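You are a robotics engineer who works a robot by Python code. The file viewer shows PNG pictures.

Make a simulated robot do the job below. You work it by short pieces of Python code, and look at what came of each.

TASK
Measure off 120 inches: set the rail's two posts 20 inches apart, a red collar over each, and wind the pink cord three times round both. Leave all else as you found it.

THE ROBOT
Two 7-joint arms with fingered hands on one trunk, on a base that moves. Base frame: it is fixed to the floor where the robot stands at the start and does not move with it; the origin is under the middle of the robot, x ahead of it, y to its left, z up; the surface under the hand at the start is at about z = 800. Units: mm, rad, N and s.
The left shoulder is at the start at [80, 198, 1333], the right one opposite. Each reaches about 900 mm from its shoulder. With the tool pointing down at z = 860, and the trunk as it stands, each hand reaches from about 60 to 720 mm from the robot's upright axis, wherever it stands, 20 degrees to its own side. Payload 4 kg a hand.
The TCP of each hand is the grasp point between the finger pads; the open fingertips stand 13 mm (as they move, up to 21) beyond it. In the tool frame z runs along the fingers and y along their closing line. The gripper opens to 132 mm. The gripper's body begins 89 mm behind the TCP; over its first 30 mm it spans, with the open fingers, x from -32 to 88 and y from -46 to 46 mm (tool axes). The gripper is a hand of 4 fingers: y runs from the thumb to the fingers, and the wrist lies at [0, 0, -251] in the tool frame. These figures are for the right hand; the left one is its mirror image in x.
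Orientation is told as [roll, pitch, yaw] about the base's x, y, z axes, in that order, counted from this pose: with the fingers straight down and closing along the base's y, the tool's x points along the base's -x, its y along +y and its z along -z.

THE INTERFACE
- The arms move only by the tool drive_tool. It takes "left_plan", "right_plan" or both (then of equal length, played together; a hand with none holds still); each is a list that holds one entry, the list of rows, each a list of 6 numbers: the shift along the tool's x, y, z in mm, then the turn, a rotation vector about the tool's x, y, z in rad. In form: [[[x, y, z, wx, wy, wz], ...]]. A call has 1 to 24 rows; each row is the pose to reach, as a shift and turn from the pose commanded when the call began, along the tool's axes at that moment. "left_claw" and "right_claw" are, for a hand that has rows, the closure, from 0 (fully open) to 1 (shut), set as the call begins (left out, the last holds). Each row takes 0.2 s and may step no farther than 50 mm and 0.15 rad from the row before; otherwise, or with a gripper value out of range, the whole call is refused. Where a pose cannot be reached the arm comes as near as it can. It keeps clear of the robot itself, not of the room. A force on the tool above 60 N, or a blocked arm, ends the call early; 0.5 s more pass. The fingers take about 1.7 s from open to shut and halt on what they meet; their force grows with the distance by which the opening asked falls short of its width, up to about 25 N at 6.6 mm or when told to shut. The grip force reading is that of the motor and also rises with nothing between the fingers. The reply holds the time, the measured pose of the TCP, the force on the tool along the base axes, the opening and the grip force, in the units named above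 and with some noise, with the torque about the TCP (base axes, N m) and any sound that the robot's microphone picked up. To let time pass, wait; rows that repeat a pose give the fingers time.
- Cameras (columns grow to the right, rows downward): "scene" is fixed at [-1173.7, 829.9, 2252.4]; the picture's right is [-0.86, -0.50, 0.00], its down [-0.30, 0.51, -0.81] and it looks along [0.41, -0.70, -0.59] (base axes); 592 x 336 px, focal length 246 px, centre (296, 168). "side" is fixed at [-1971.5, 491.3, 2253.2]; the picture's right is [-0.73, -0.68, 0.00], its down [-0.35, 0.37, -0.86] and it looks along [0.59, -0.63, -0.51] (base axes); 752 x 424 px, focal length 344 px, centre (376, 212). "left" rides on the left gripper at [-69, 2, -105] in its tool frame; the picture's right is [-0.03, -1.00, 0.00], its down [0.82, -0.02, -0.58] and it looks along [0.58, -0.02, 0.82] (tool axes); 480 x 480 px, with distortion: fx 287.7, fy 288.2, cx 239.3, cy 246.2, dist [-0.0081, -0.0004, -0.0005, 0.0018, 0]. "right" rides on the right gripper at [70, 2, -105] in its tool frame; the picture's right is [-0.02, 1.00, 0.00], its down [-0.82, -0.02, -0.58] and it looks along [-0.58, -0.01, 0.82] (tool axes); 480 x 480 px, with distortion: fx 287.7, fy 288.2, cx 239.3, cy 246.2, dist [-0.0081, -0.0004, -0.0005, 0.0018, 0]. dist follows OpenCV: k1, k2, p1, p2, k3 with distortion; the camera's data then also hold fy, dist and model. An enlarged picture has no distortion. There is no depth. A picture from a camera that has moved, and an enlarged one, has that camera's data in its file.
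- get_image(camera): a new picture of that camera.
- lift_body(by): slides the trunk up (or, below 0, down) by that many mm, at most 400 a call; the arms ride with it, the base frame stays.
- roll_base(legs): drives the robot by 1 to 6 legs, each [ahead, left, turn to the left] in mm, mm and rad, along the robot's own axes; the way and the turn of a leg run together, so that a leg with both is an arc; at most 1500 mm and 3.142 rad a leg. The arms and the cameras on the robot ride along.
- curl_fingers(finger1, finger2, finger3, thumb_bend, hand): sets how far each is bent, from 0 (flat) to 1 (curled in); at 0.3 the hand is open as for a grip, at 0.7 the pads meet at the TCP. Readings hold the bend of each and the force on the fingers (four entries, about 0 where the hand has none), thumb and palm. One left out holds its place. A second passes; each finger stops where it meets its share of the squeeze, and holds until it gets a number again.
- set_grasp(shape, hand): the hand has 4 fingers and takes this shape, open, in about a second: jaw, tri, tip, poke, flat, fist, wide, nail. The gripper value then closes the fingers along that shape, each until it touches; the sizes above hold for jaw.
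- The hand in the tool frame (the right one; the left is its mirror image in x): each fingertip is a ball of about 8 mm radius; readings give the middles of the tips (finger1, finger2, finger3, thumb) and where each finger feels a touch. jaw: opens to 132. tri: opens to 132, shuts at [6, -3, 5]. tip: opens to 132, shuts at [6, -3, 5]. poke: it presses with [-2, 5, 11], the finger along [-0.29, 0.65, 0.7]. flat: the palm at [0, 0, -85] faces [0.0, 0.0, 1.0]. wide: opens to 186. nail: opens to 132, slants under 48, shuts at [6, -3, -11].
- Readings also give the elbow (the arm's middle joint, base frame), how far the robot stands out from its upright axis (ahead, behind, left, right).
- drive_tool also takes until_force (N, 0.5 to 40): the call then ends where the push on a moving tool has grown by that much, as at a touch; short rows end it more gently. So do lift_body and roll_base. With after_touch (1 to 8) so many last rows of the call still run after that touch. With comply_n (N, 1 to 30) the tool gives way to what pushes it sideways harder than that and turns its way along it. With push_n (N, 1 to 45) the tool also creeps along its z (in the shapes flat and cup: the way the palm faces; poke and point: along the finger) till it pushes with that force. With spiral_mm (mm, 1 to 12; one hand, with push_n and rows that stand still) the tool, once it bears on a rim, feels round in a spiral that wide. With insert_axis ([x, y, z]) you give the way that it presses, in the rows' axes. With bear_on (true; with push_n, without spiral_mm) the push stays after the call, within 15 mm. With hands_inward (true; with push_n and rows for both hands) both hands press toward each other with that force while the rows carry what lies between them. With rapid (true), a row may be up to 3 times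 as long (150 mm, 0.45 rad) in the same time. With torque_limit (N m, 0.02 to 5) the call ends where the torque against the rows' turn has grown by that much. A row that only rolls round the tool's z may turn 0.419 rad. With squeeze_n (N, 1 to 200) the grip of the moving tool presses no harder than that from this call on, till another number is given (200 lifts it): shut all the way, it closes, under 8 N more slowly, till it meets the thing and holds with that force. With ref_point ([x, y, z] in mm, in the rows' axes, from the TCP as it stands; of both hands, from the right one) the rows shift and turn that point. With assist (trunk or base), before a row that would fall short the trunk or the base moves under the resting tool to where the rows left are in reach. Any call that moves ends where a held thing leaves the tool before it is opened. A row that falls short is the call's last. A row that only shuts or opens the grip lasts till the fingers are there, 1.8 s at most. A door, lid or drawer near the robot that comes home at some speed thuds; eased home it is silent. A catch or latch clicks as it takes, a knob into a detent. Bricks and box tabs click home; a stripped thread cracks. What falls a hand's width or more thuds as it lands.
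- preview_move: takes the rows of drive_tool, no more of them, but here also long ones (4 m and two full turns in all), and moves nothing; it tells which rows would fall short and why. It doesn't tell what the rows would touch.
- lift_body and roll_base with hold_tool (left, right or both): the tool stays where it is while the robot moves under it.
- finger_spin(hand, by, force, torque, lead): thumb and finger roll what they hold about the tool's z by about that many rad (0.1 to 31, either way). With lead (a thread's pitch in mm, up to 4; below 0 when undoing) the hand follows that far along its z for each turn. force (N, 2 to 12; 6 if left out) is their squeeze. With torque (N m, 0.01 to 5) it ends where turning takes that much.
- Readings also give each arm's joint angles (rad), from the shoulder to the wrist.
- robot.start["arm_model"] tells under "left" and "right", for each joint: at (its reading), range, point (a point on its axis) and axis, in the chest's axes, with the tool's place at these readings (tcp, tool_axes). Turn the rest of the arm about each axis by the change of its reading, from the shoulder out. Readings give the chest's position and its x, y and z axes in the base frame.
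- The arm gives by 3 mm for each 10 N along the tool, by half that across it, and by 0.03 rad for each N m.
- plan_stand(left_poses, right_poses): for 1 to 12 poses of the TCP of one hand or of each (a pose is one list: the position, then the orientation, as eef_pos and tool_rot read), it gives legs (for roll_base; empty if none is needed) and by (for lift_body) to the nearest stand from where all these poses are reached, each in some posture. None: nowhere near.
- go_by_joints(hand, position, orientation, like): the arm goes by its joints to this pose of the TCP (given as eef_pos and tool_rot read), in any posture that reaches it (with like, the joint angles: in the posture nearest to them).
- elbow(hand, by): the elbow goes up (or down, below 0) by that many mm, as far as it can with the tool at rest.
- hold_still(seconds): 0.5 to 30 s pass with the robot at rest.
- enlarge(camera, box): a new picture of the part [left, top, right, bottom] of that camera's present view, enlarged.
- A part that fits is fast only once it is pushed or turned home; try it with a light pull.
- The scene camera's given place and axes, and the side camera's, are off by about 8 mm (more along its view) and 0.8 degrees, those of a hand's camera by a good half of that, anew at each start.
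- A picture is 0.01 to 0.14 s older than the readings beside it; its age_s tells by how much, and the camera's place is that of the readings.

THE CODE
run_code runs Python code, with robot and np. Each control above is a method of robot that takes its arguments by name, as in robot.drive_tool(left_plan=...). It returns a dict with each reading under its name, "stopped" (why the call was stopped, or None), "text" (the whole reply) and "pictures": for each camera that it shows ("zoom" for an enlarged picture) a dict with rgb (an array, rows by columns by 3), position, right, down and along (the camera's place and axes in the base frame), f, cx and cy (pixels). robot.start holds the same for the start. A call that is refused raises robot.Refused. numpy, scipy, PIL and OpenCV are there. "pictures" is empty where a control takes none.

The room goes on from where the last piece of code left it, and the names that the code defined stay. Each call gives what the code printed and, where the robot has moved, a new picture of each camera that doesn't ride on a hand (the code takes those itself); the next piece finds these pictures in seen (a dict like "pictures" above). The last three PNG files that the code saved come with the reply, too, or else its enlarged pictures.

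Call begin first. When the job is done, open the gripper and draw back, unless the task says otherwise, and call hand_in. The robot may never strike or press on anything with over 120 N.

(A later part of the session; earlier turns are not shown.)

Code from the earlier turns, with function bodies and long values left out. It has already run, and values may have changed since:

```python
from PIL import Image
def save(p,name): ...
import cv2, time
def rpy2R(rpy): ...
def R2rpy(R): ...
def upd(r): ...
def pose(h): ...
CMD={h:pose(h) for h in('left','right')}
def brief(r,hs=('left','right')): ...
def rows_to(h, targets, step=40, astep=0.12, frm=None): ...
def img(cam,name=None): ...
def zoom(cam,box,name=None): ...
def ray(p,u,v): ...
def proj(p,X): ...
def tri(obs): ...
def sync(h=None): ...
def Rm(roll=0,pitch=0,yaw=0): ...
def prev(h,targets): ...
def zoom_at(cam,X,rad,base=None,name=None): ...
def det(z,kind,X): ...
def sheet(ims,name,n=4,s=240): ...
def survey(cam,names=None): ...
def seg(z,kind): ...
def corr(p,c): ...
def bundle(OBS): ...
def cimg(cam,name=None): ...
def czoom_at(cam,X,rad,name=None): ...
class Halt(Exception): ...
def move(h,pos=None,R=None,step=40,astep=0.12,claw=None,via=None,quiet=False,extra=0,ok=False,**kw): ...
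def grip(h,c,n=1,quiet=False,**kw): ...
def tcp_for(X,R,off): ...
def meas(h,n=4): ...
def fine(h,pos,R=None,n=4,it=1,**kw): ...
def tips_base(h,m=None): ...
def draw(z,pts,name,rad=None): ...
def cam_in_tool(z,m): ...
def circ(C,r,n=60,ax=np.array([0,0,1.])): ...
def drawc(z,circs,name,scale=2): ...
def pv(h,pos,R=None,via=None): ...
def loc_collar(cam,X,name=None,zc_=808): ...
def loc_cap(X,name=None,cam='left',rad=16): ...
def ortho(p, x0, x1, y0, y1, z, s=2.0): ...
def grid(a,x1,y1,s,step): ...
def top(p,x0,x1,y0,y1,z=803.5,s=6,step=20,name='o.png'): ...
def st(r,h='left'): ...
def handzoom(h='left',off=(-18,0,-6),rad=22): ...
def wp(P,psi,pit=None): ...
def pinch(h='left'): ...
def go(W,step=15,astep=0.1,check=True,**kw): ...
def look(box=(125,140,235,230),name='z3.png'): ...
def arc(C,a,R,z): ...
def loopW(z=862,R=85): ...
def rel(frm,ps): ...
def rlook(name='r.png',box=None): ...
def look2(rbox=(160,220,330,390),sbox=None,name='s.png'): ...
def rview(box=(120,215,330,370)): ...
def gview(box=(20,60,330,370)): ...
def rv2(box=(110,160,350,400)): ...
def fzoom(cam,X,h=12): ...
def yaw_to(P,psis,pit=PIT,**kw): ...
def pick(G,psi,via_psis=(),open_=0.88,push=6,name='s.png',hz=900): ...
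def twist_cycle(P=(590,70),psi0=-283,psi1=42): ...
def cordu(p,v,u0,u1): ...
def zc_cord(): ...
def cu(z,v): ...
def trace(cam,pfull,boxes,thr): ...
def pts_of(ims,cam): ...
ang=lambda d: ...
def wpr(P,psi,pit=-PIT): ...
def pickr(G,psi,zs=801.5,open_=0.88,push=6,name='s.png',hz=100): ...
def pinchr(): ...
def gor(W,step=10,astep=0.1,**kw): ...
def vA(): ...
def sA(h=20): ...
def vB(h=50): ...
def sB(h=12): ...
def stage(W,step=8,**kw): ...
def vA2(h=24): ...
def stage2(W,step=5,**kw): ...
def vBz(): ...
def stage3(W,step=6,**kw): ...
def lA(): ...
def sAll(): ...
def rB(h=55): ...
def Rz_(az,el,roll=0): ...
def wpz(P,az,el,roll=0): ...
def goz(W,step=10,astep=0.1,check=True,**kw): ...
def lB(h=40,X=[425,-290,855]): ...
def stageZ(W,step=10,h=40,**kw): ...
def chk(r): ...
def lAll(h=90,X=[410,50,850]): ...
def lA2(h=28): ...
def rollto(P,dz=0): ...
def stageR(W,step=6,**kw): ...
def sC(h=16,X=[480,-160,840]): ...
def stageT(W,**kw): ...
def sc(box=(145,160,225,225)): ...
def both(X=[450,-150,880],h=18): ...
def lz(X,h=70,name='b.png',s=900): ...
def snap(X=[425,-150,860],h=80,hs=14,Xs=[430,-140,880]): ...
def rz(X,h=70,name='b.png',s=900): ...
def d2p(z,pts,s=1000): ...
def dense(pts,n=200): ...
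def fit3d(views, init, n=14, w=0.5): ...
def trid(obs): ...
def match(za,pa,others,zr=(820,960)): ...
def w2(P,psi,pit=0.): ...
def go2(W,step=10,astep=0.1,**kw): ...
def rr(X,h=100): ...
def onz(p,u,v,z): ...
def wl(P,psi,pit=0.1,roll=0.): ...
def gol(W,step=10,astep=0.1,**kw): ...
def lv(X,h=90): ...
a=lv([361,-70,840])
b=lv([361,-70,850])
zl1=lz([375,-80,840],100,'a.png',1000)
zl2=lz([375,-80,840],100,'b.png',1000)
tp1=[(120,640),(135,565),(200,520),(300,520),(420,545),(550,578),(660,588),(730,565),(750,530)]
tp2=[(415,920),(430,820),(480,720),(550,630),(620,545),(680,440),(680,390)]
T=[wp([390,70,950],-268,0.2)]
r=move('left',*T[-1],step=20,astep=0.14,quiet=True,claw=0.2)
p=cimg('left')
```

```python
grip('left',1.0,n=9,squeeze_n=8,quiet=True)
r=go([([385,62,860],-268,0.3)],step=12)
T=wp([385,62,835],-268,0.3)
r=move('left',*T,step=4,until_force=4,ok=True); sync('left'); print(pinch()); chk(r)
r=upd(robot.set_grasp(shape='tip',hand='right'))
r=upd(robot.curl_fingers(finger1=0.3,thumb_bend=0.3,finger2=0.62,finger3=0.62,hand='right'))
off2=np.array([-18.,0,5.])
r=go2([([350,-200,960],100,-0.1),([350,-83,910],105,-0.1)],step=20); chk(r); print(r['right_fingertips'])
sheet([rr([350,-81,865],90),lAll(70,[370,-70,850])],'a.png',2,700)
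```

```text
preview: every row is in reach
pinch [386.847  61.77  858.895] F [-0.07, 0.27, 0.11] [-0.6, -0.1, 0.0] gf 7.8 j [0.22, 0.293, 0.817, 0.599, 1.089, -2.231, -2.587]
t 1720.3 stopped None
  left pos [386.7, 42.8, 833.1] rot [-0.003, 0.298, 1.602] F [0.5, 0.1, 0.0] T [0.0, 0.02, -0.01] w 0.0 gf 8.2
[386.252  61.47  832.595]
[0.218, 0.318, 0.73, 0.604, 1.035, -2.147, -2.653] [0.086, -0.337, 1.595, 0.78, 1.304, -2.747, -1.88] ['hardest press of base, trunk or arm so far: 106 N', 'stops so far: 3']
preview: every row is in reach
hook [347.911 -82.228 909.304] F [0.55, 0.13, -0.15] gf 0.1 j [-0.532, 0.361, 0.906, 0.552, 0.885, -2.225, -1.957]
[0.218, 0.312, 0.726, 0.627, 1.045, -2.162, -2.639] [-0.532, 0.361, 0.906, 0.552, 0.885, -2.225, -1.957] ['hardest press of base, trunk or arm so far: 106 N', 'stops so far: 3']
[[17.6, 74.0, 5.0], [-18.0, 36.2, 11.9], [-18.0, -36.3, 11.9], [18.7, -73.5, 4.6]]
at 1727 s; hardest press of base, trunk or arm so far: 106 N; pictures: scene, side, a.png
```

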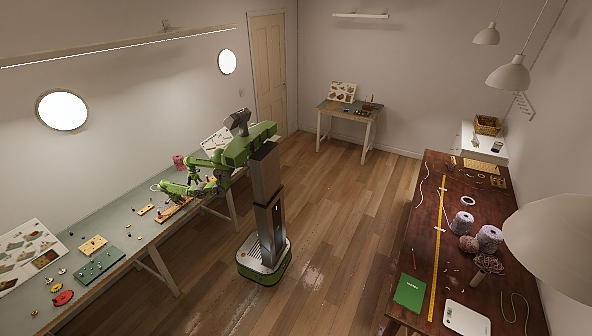

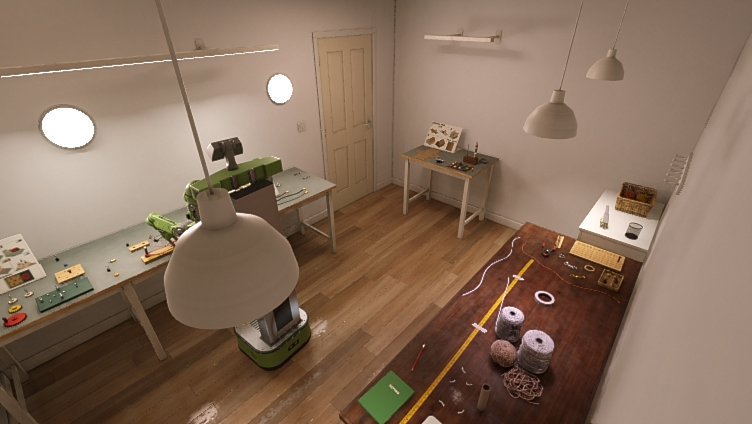

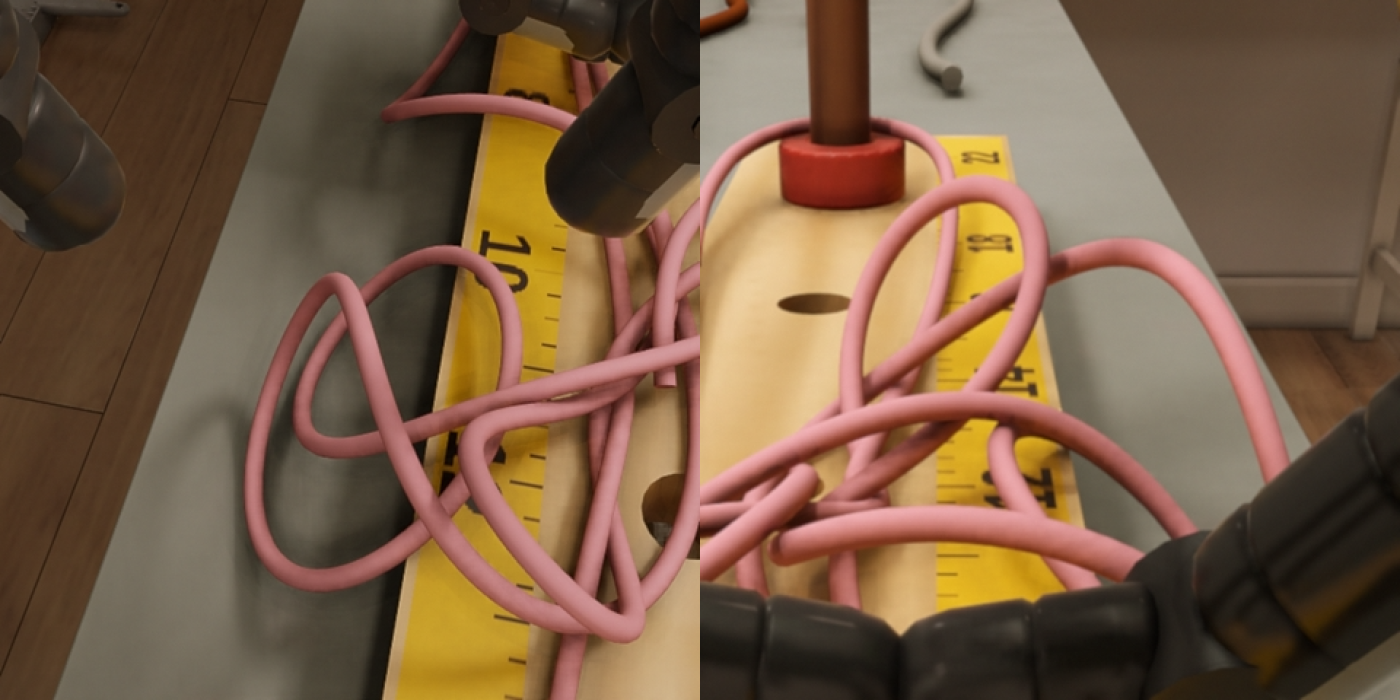

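```python
r=move('left',CMD['left'][0]+[0,0,-3],step=1.5,quiet=True,extra=3); st(r)
r=upd(robot.curl_fingers(finger2=0.655,finger3=0.655,hand='right')); r=upd(robot.hold_still(seconds=0.5)); print(r['right_fingertips'],r['right_bend'])
r=go2([([351,-82,880],105,-0.05)],step=8)
sheet([rr([350,-81,865],90),lAll(70,[370,-70,850])],'a.png',2,700)
```

```text
t 1728.4 None pos [386.8, 43.2, 832.2] F [-0.3, 1.3, 1.4] [-0.55, 0.92, 1.69] w 0.0 gf 7.9 ff [0.0, 0.0, 0.0, 0.0, 0.0, 0.0] tips [-18.0, 4.4, -10.5] [-17.9, -7.5, -11.6]
[[17.6, 74.0, 5.0], [-19.1, 28.5, 12.2], [-17.9, -28.6, 12.0], [18.7, -73.5, 4.6]] [0.3, 0.55, 0.56, 0.33]
preview: every row is in reach
hook [349.226 -83.409 878.906] F [0.37, 0.02, -0.35] gf 0.0 j [-0.55, 0.396, 0.81, 0.546, 0.796, -2.152, -1.995]
at 1732 s; hardest press of base, trunk or arm so far: 106 N; pictures: scene, side, a.png
```

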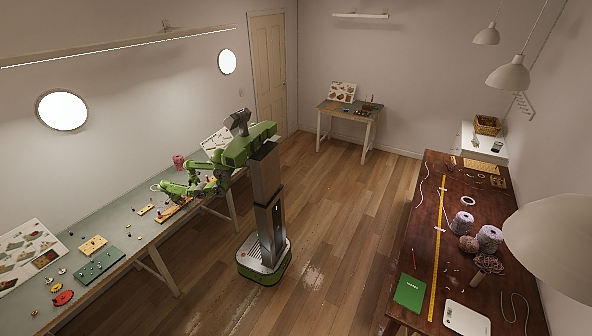

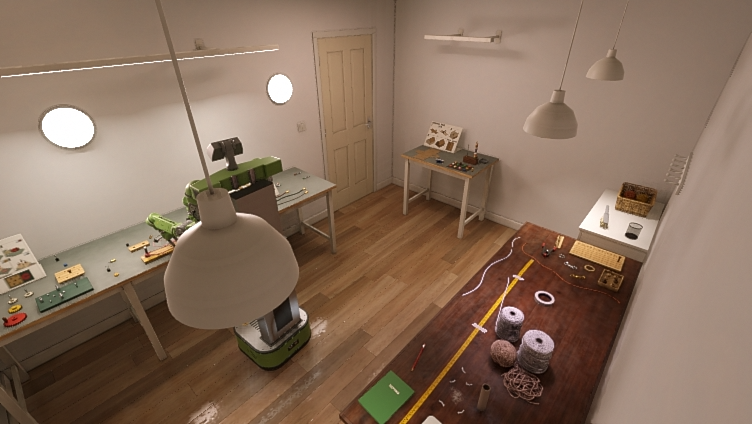

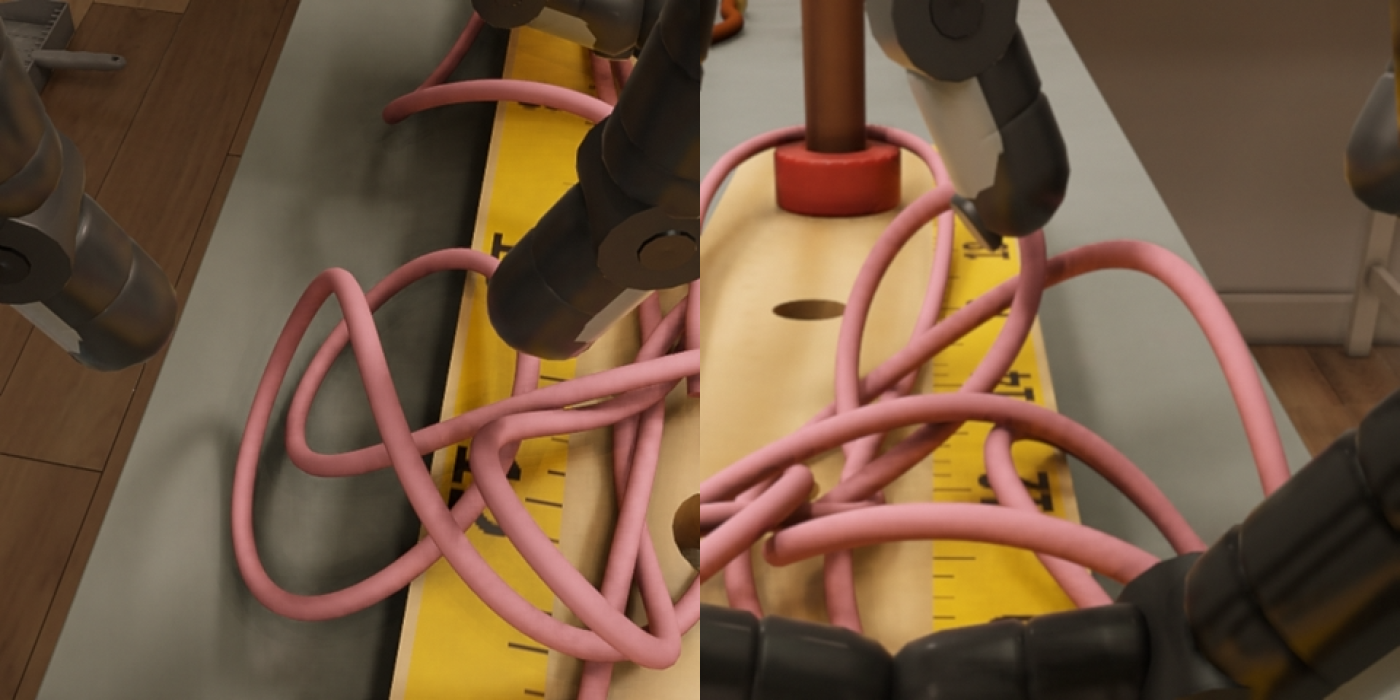

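```python
r=upd(robot.curl_fingers(finger2=0.655,finger3=0.655,hand='right')); print(r['text'].split('\n')[0]); r=upd(robot.hold_still(seconds=0.5)); print(r['right_fingertips'],r['right_bend'])
r=upd(robot.curl_fingers(finger2=0.69,finger3=0.69,hand='right')); r=upd(robot.hold_still(seconds=0.5)); print(r['right_fingertips'],r['right_bend'],r['right_finger forces'])
sheet([rr([350,-81,865],90),lAll(70,[350,-70,850])],'a.png',2,700)
```

```text
time: 1732.8
[[17.6, 74.0, 5.0], [-19.1, 28.5, 12.2], [-17.9, -28.6, 12.0], [18.7, -73.5, 4.6]] [0.3, 0.55, 0.56, 0.33]
[[17.6, 74.0, 5.0], [-17.5, 13.1, 7.0], [-17.9, -12.8, 7.8], [18.7, -73.5, 4.6]] [0.3, 0.66, 0.66, 0.33] [0.0, 0.1, 0.0, 0.0, 0.0, 0.0]
at 1735 s; hardest press of base, trunk or arm so far: 106 N; pictures: scene, side, a.png
```

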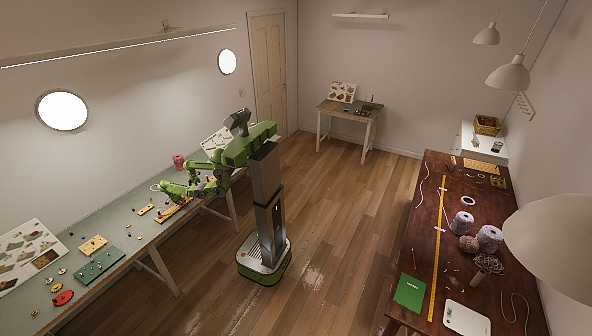

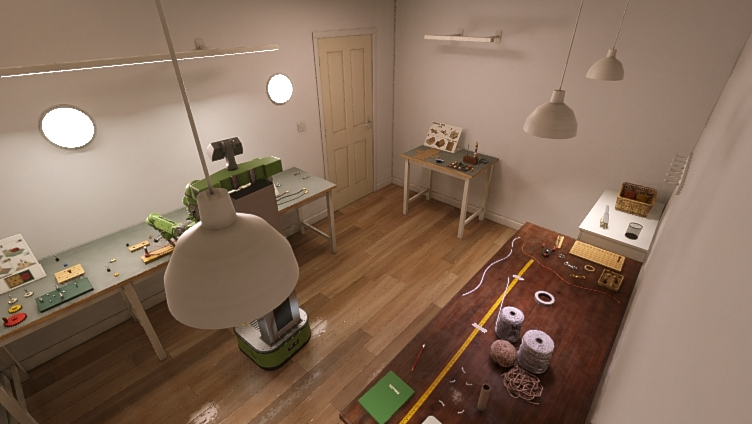

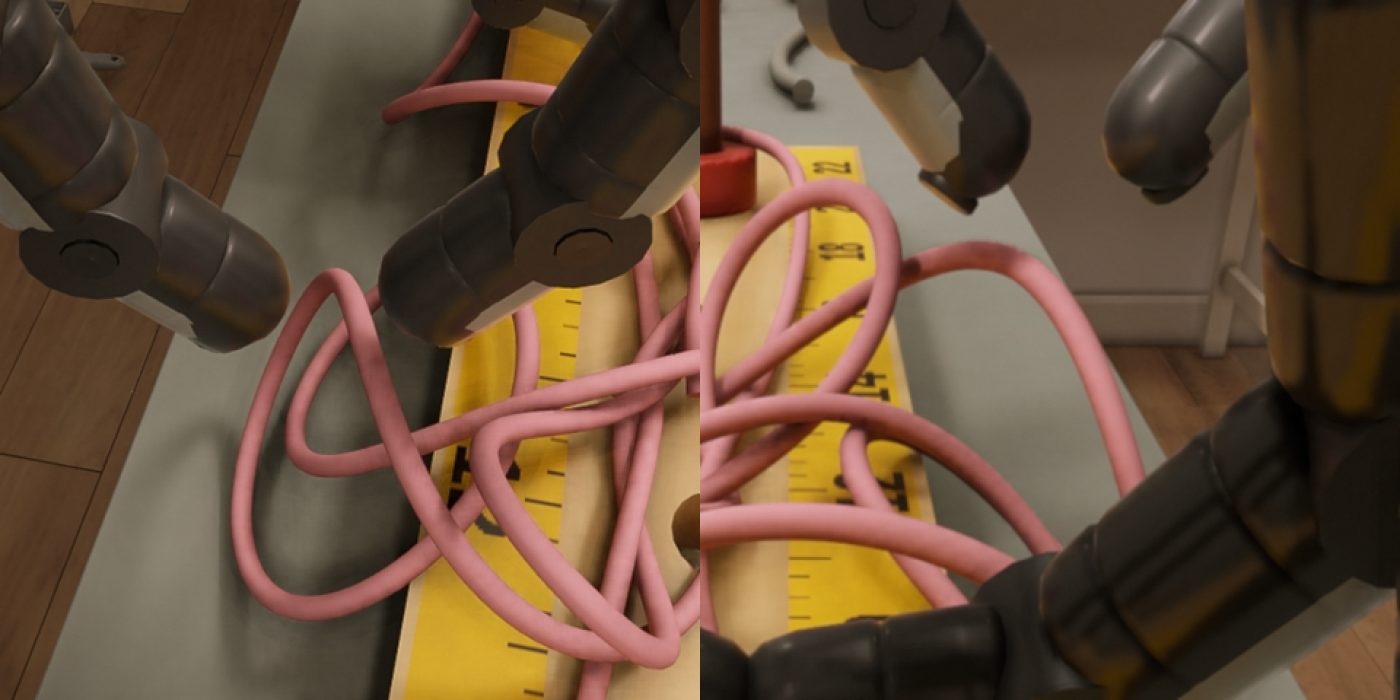

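```python
r=upd(robot.curl_fingers(finger2=0.62,finger3=0.62,hand='right')); r=upd(robot.hold_still(seconds=0.5)); print(r['right_fingertips'],r['right_bend'])
ims=[]
for z in (864,852):
    r=go2([([354.5,-81,z],105,-0.05)],step=4); ims+=[rr([350,-81,865],90),lAll(70,[350,-70,850])]
sheet(ims,'a.png',2,600)
```

```text
[[17.6, 74.0, 5.0], [-18.2, 21.3, 5.3], [-18.0, -21.2, 5.8], [18.7, -73.5, 4.6]] [0.3, 0.62, 0.62, 0.33]
preview: every row is in reach
hook [352.726 -80.809 862.706] F [-0.1, 0.12, 0.4] gf 0.0 j [-0.548, 0.424, 0.749, 0.541, 0.761, -2.094, -2.033]
preview: every row is in reach
hook [352.426 -81.209 851.706] F [-0.05, 0.0, -0.33] gf 0.0 j [-0.548, 0.428, 0.717, 0.545, 0.742, -2.058, -2.056]
at 1739 s; hardest press of base, trunk or arm so far: 106 N; pictures: scene, side, a.png
```

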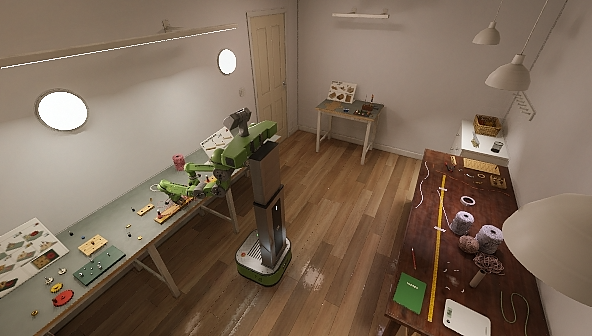

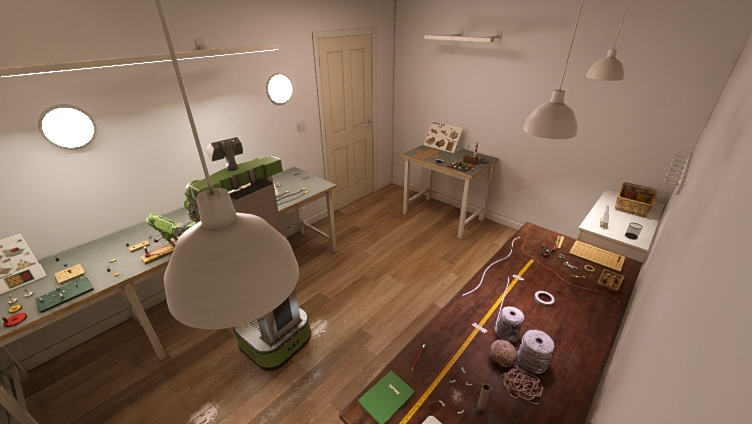

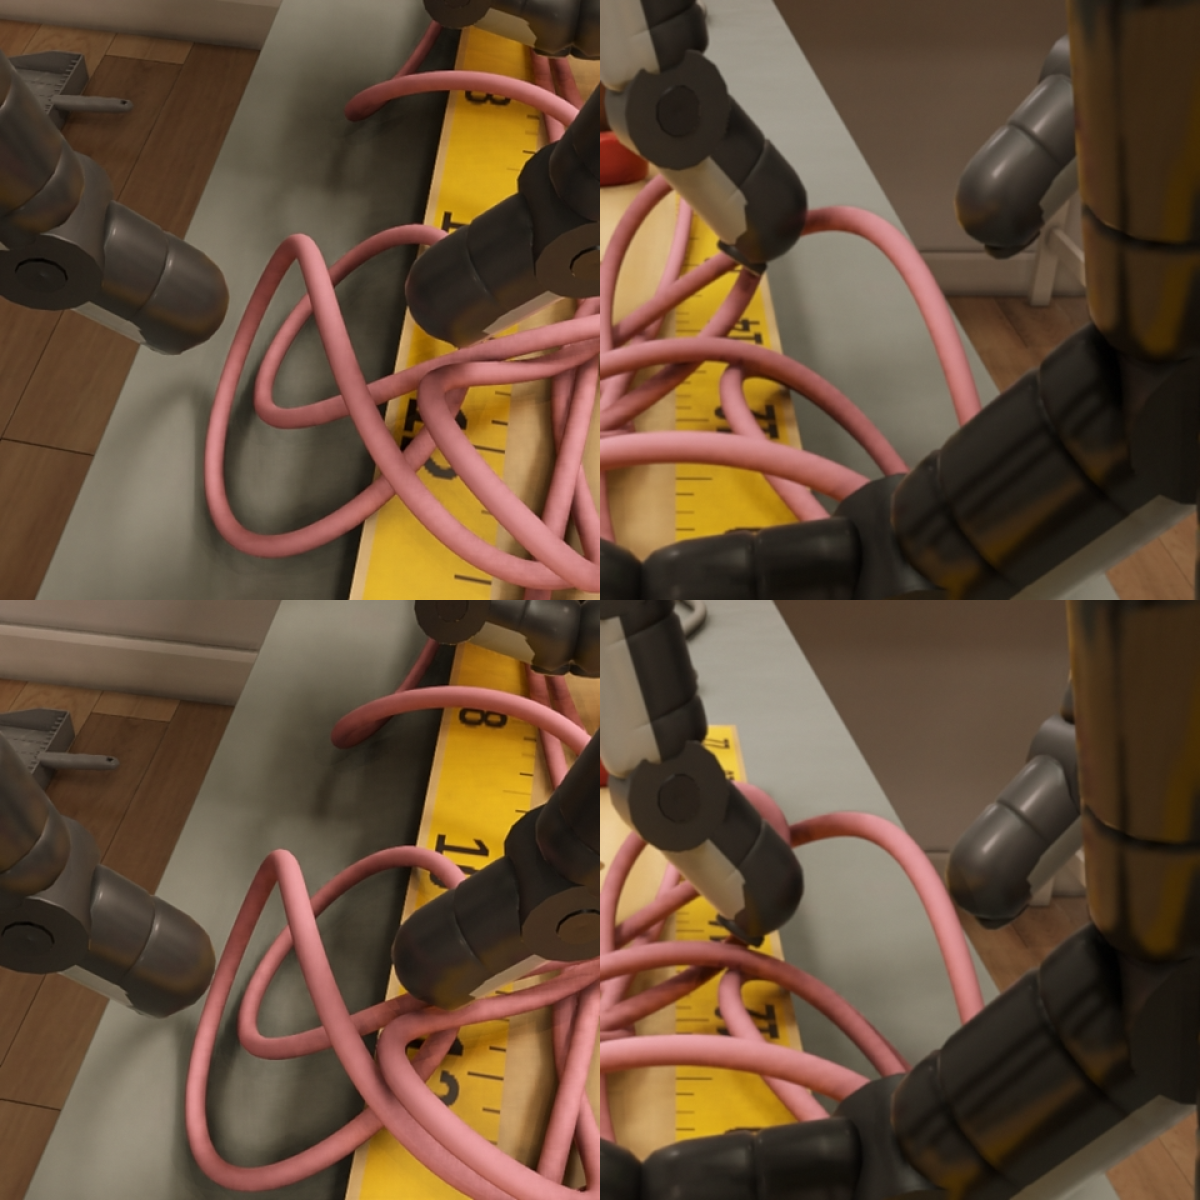

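```python
r=upd(robot.curl_fingers(finger2=0.76,finger3=0.76,hand='right')); r=upd(robot.hold_still(seconds=1.0)); print(r['right_fingertips'],r['right_bend'],r['right_finger forces'])
ims=[rr([350,-81,865],90),lAll(70,[350,-70,850])]
r=go2([([352,-100,885],105,-0.1)],step=5); print(r['right_fingertips'])
ims+=[rr([350,-81,865],110),lAll(80,[360,-70,860])]
sheet(ims,'a.png',2,600)
```

```text
[[17.6, 74.0, 5.0], [-18.8, 6.3, 1.7], [-17.9, -7.0, 0.9], [18.7, -73.5, 4.6]] [0.3, 0.71, 0.71, 0.33] [0.0, 0.0, 0.0, 0.0, 0.0, 0.0]
preview: every row is in reach
hook [ 351.902 -100.427  883.622] F [0.0, -0.11, 0.34] gf 0.1 j [-0.501, 0.312, 0.881, 0.592, 0.857, -2.175, -2.021]
[[17.6, 74.0, 5.0], [-18.8, 6.3, 1.7], [-17.9, -7.0, 0.9], [18.7, -73.5, 4.6]]
at 1744 s; hardest press of base, trunk or arm so far: 106 N; pictures: scene, side, a.png
```

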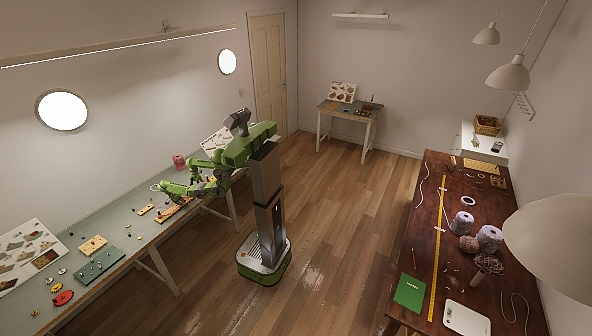

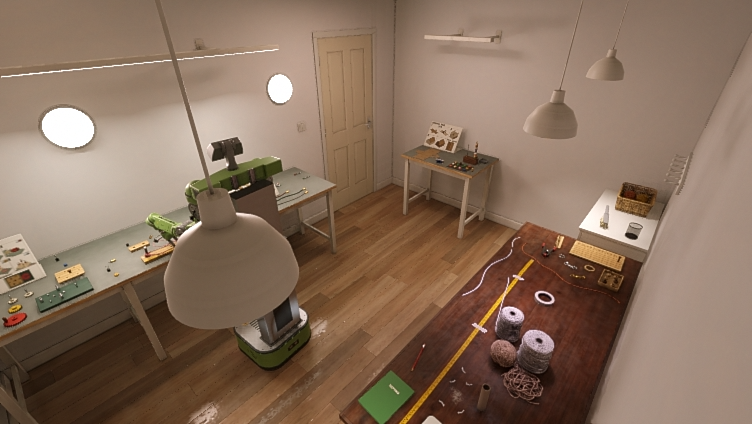

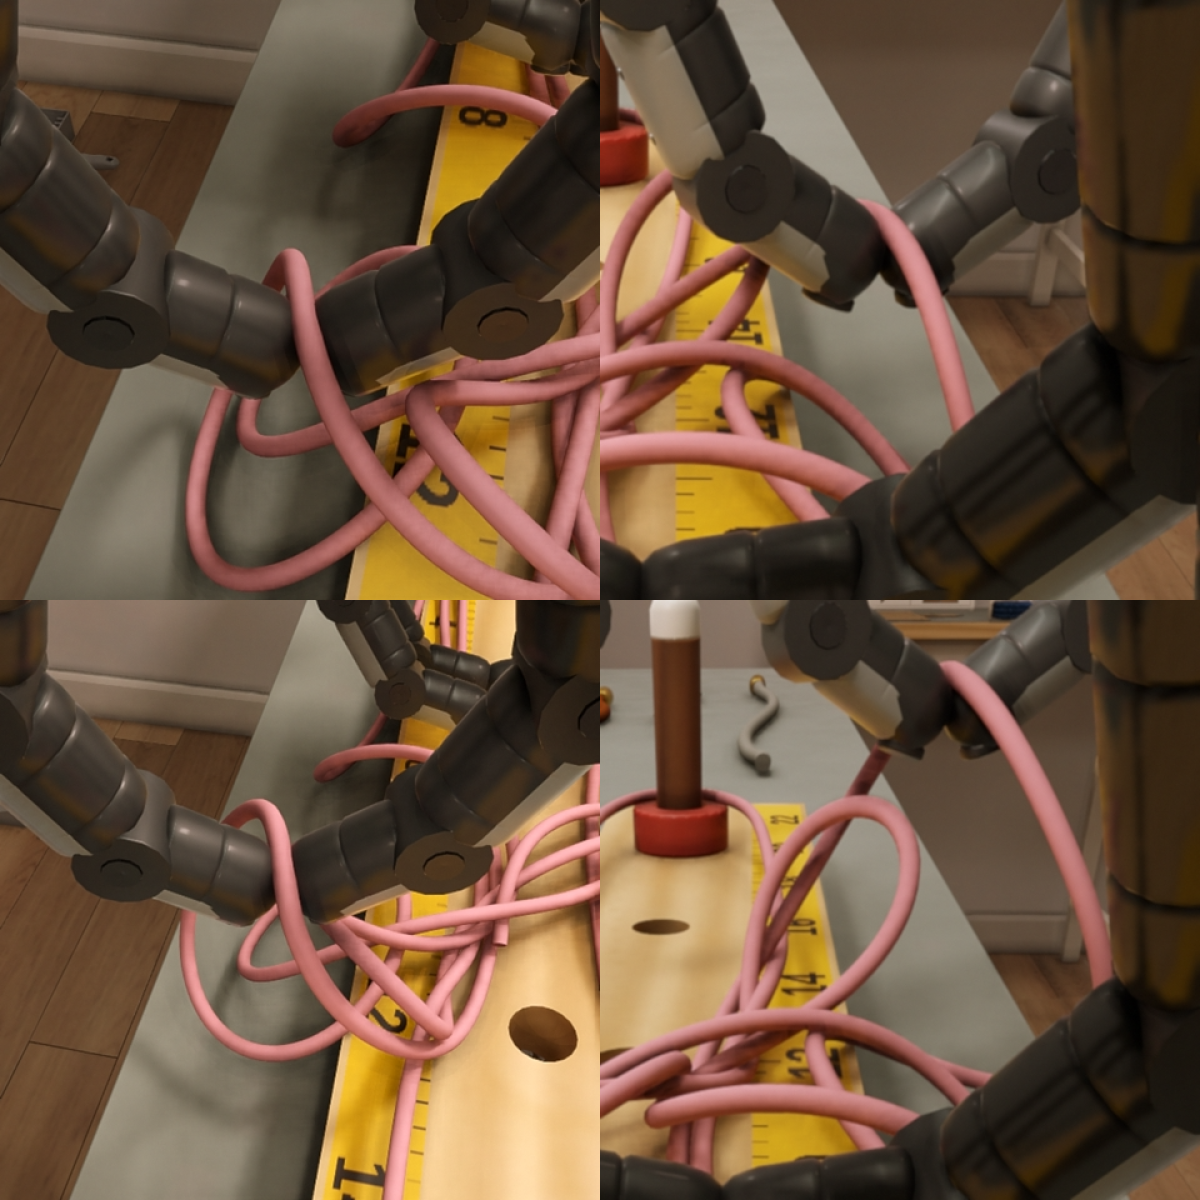

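```python
ims=[]
for P,psi in (([370,-145,900],100),([385,-185,905],90),([385,-215,905],80)):
    r=go2([(P,psi,-0.2)],step=5,until_force=3); ims+=[rr([380,-100,860],120),lAll(80,[380,-90,860])]
chk(r)
sheet(ims,'a.png',2,600)
```

```text
preview: every row is in reach
hook [ 369.733 -145.457  898.938] F [-0.04, 1.37, -0.52] gf 0.1 j [-0.367, 0.202, 0.99, 0.637, 0.976, -2.21, -2.021]
preview: every row is in reach
hook [ 384.663 -184.571  903.301] F [-0.44, 0.06, 0.3] gf 0.1 j [-0.288, 0.124, 1.068, 0.663, 0.979, -2.224, -1.915]
preview: every row is in reach
hook [ 384.074 -215.453  905.313] F [0.12, 0.01, -0.16] gf 0.1 j [-0.241, 0.003, 1.155, 0.723, 0.963, -2.217, -1.789]
[0.218, 0.318, 0.716, 0.627, 1.037, -2.154, -2.646] [-0.241, 0.003, 1.155, 0.723, 0.963, -2.217, -1.789] ['hardest press of base, trunk or arm so far: 106 N', 'stops so far: 3']
at 1751 s; hardest press of base, trunk or arm so far: 106 N; pictures: scene, side, a.png
```

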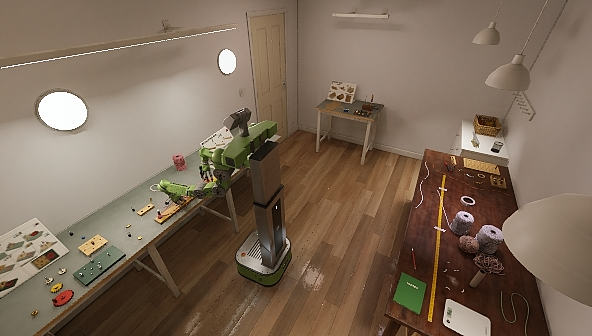

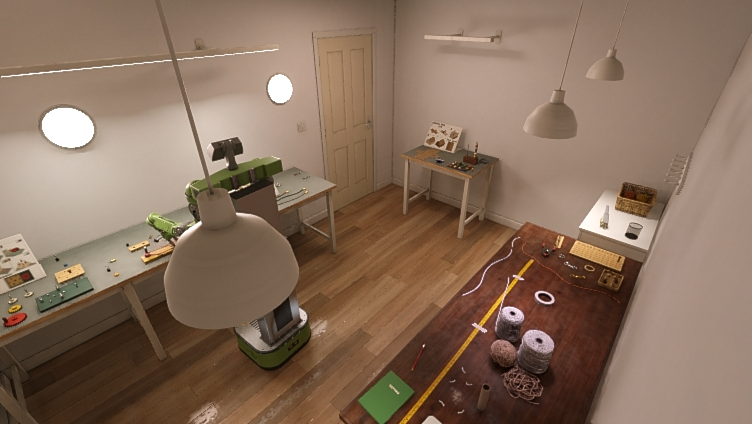

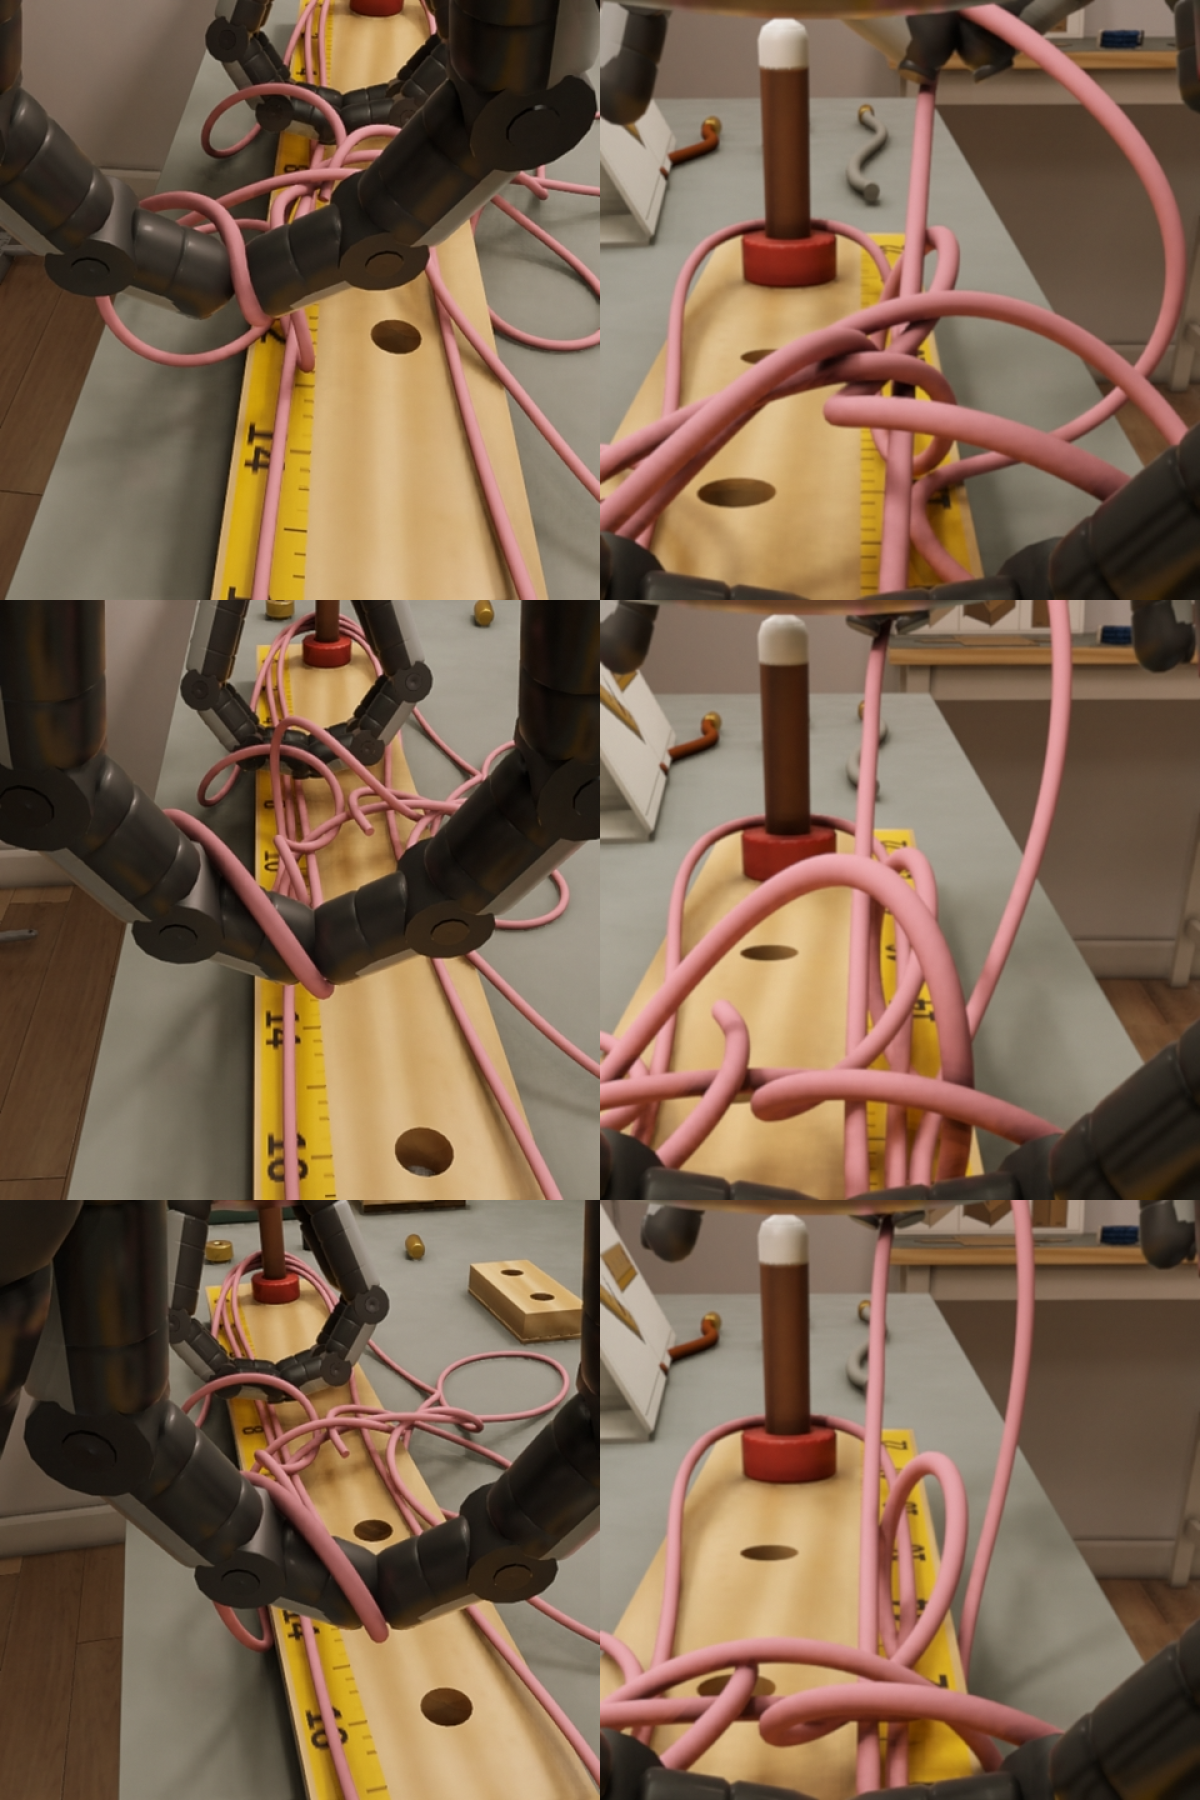

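```python
a=sC(12,[400,-80,860]); Image.fromarray(cv2.resize(a,(1000,1000),interpolation=cv2.INTER_CUBIC)).save('a.png')
zr1=rz([400,-30,850],70,'b.png',1000)
```

```text
at 1751 s; hardest press of base, trunk or arm so far: 106 N; pictures: a.png, b.png
```

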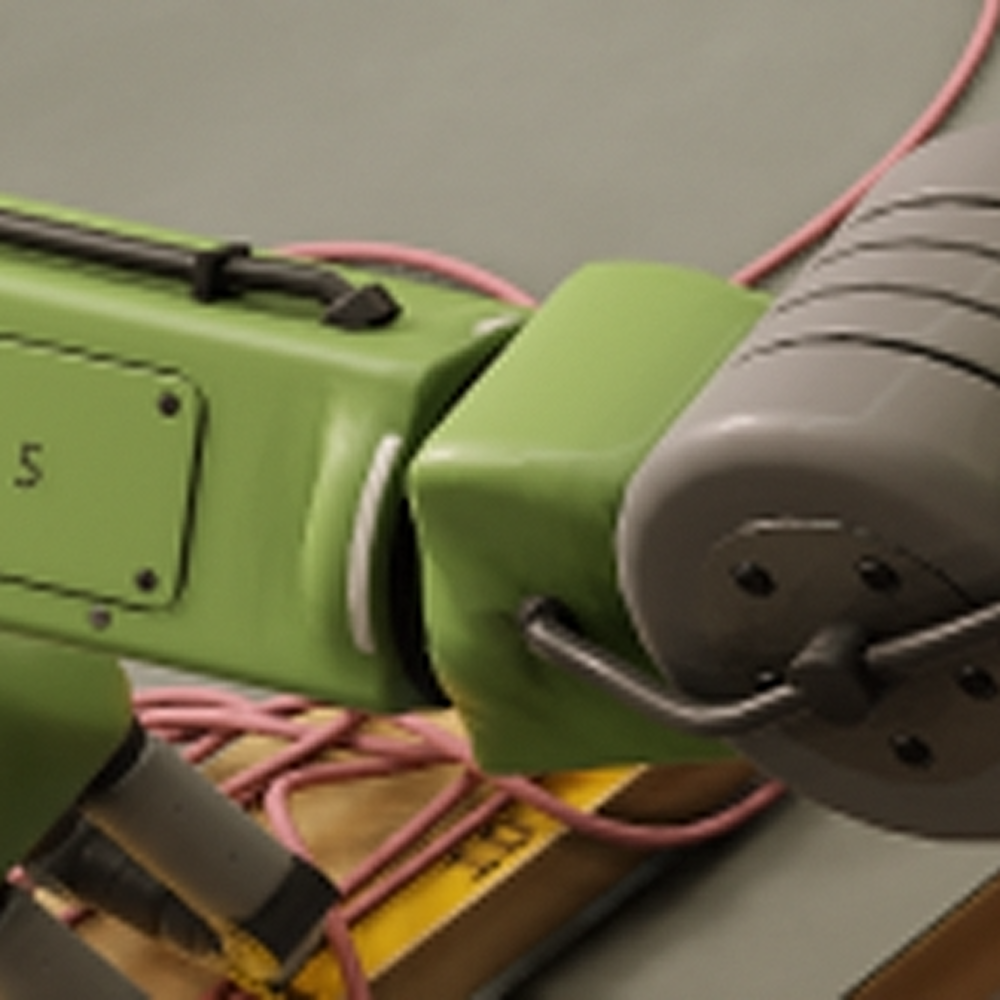

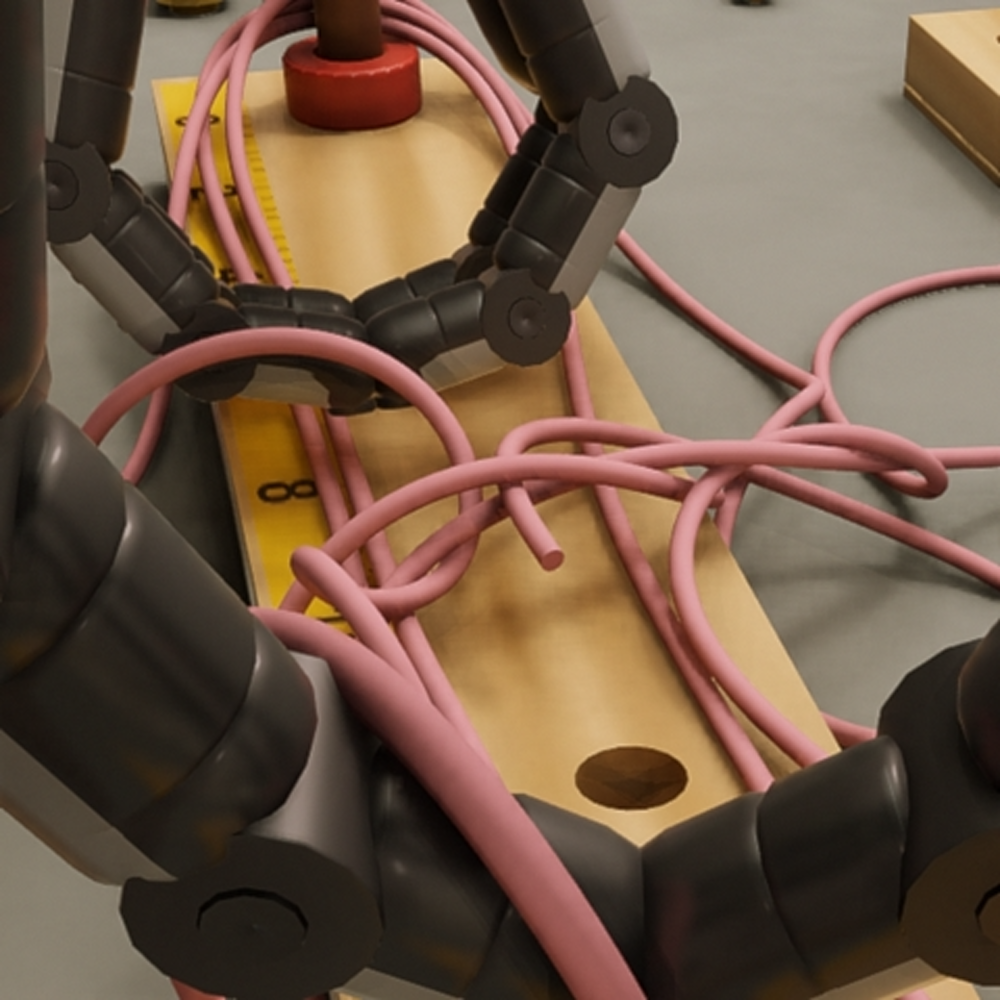

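```python
ims=[]
for P,psi in (([390,-245,935],60),([400,-265,945],35)):
    r=go2([(P,psi,-0.25)],step=5,until_force=3); ims+=[cimg('right')['rgb'][::-1,::-1].copy(),lAll(120,[380,-90,860])]
chk(r)
sheet(ims,'a.png',2,600)
a=sC(12,[400,-200,880]); Image.fromarray(cv2.resize(a,(700,700),interpolation=cv2.INTER_CUBIC)).save('b.png')
```

```text
preview: every row is in reach
hook [ 389.722 -245.216  933.69 ] F [0.38, -0.23, 0.01] gf 0.1 j [-0.19, -0.157, 1.321, 0.794, 0.951, -2.206, -1.496]
preview: every row is in reach
hook [ 398.989 -265.475  944.153] F [-0.09, 0.33, -0.42] gf 0.0 j [-0.208, -0.23, 1.41, 0.798, 0.824, -2.159, -1.1]
[0.218, 0.318, 0.716, 0.625, 1.037, -2.152, -2.648] [-0.208, -0.23, 1.41, 0.798, 0.824, -2.159, -1.1] ['hardest press of base, trunk or arm so far: 106 N', 'stops so far: 3']
at 1756 s; hardest press of base, trunk or arm so far: 106 N; pictures: scene, side, a.png, b.png
```

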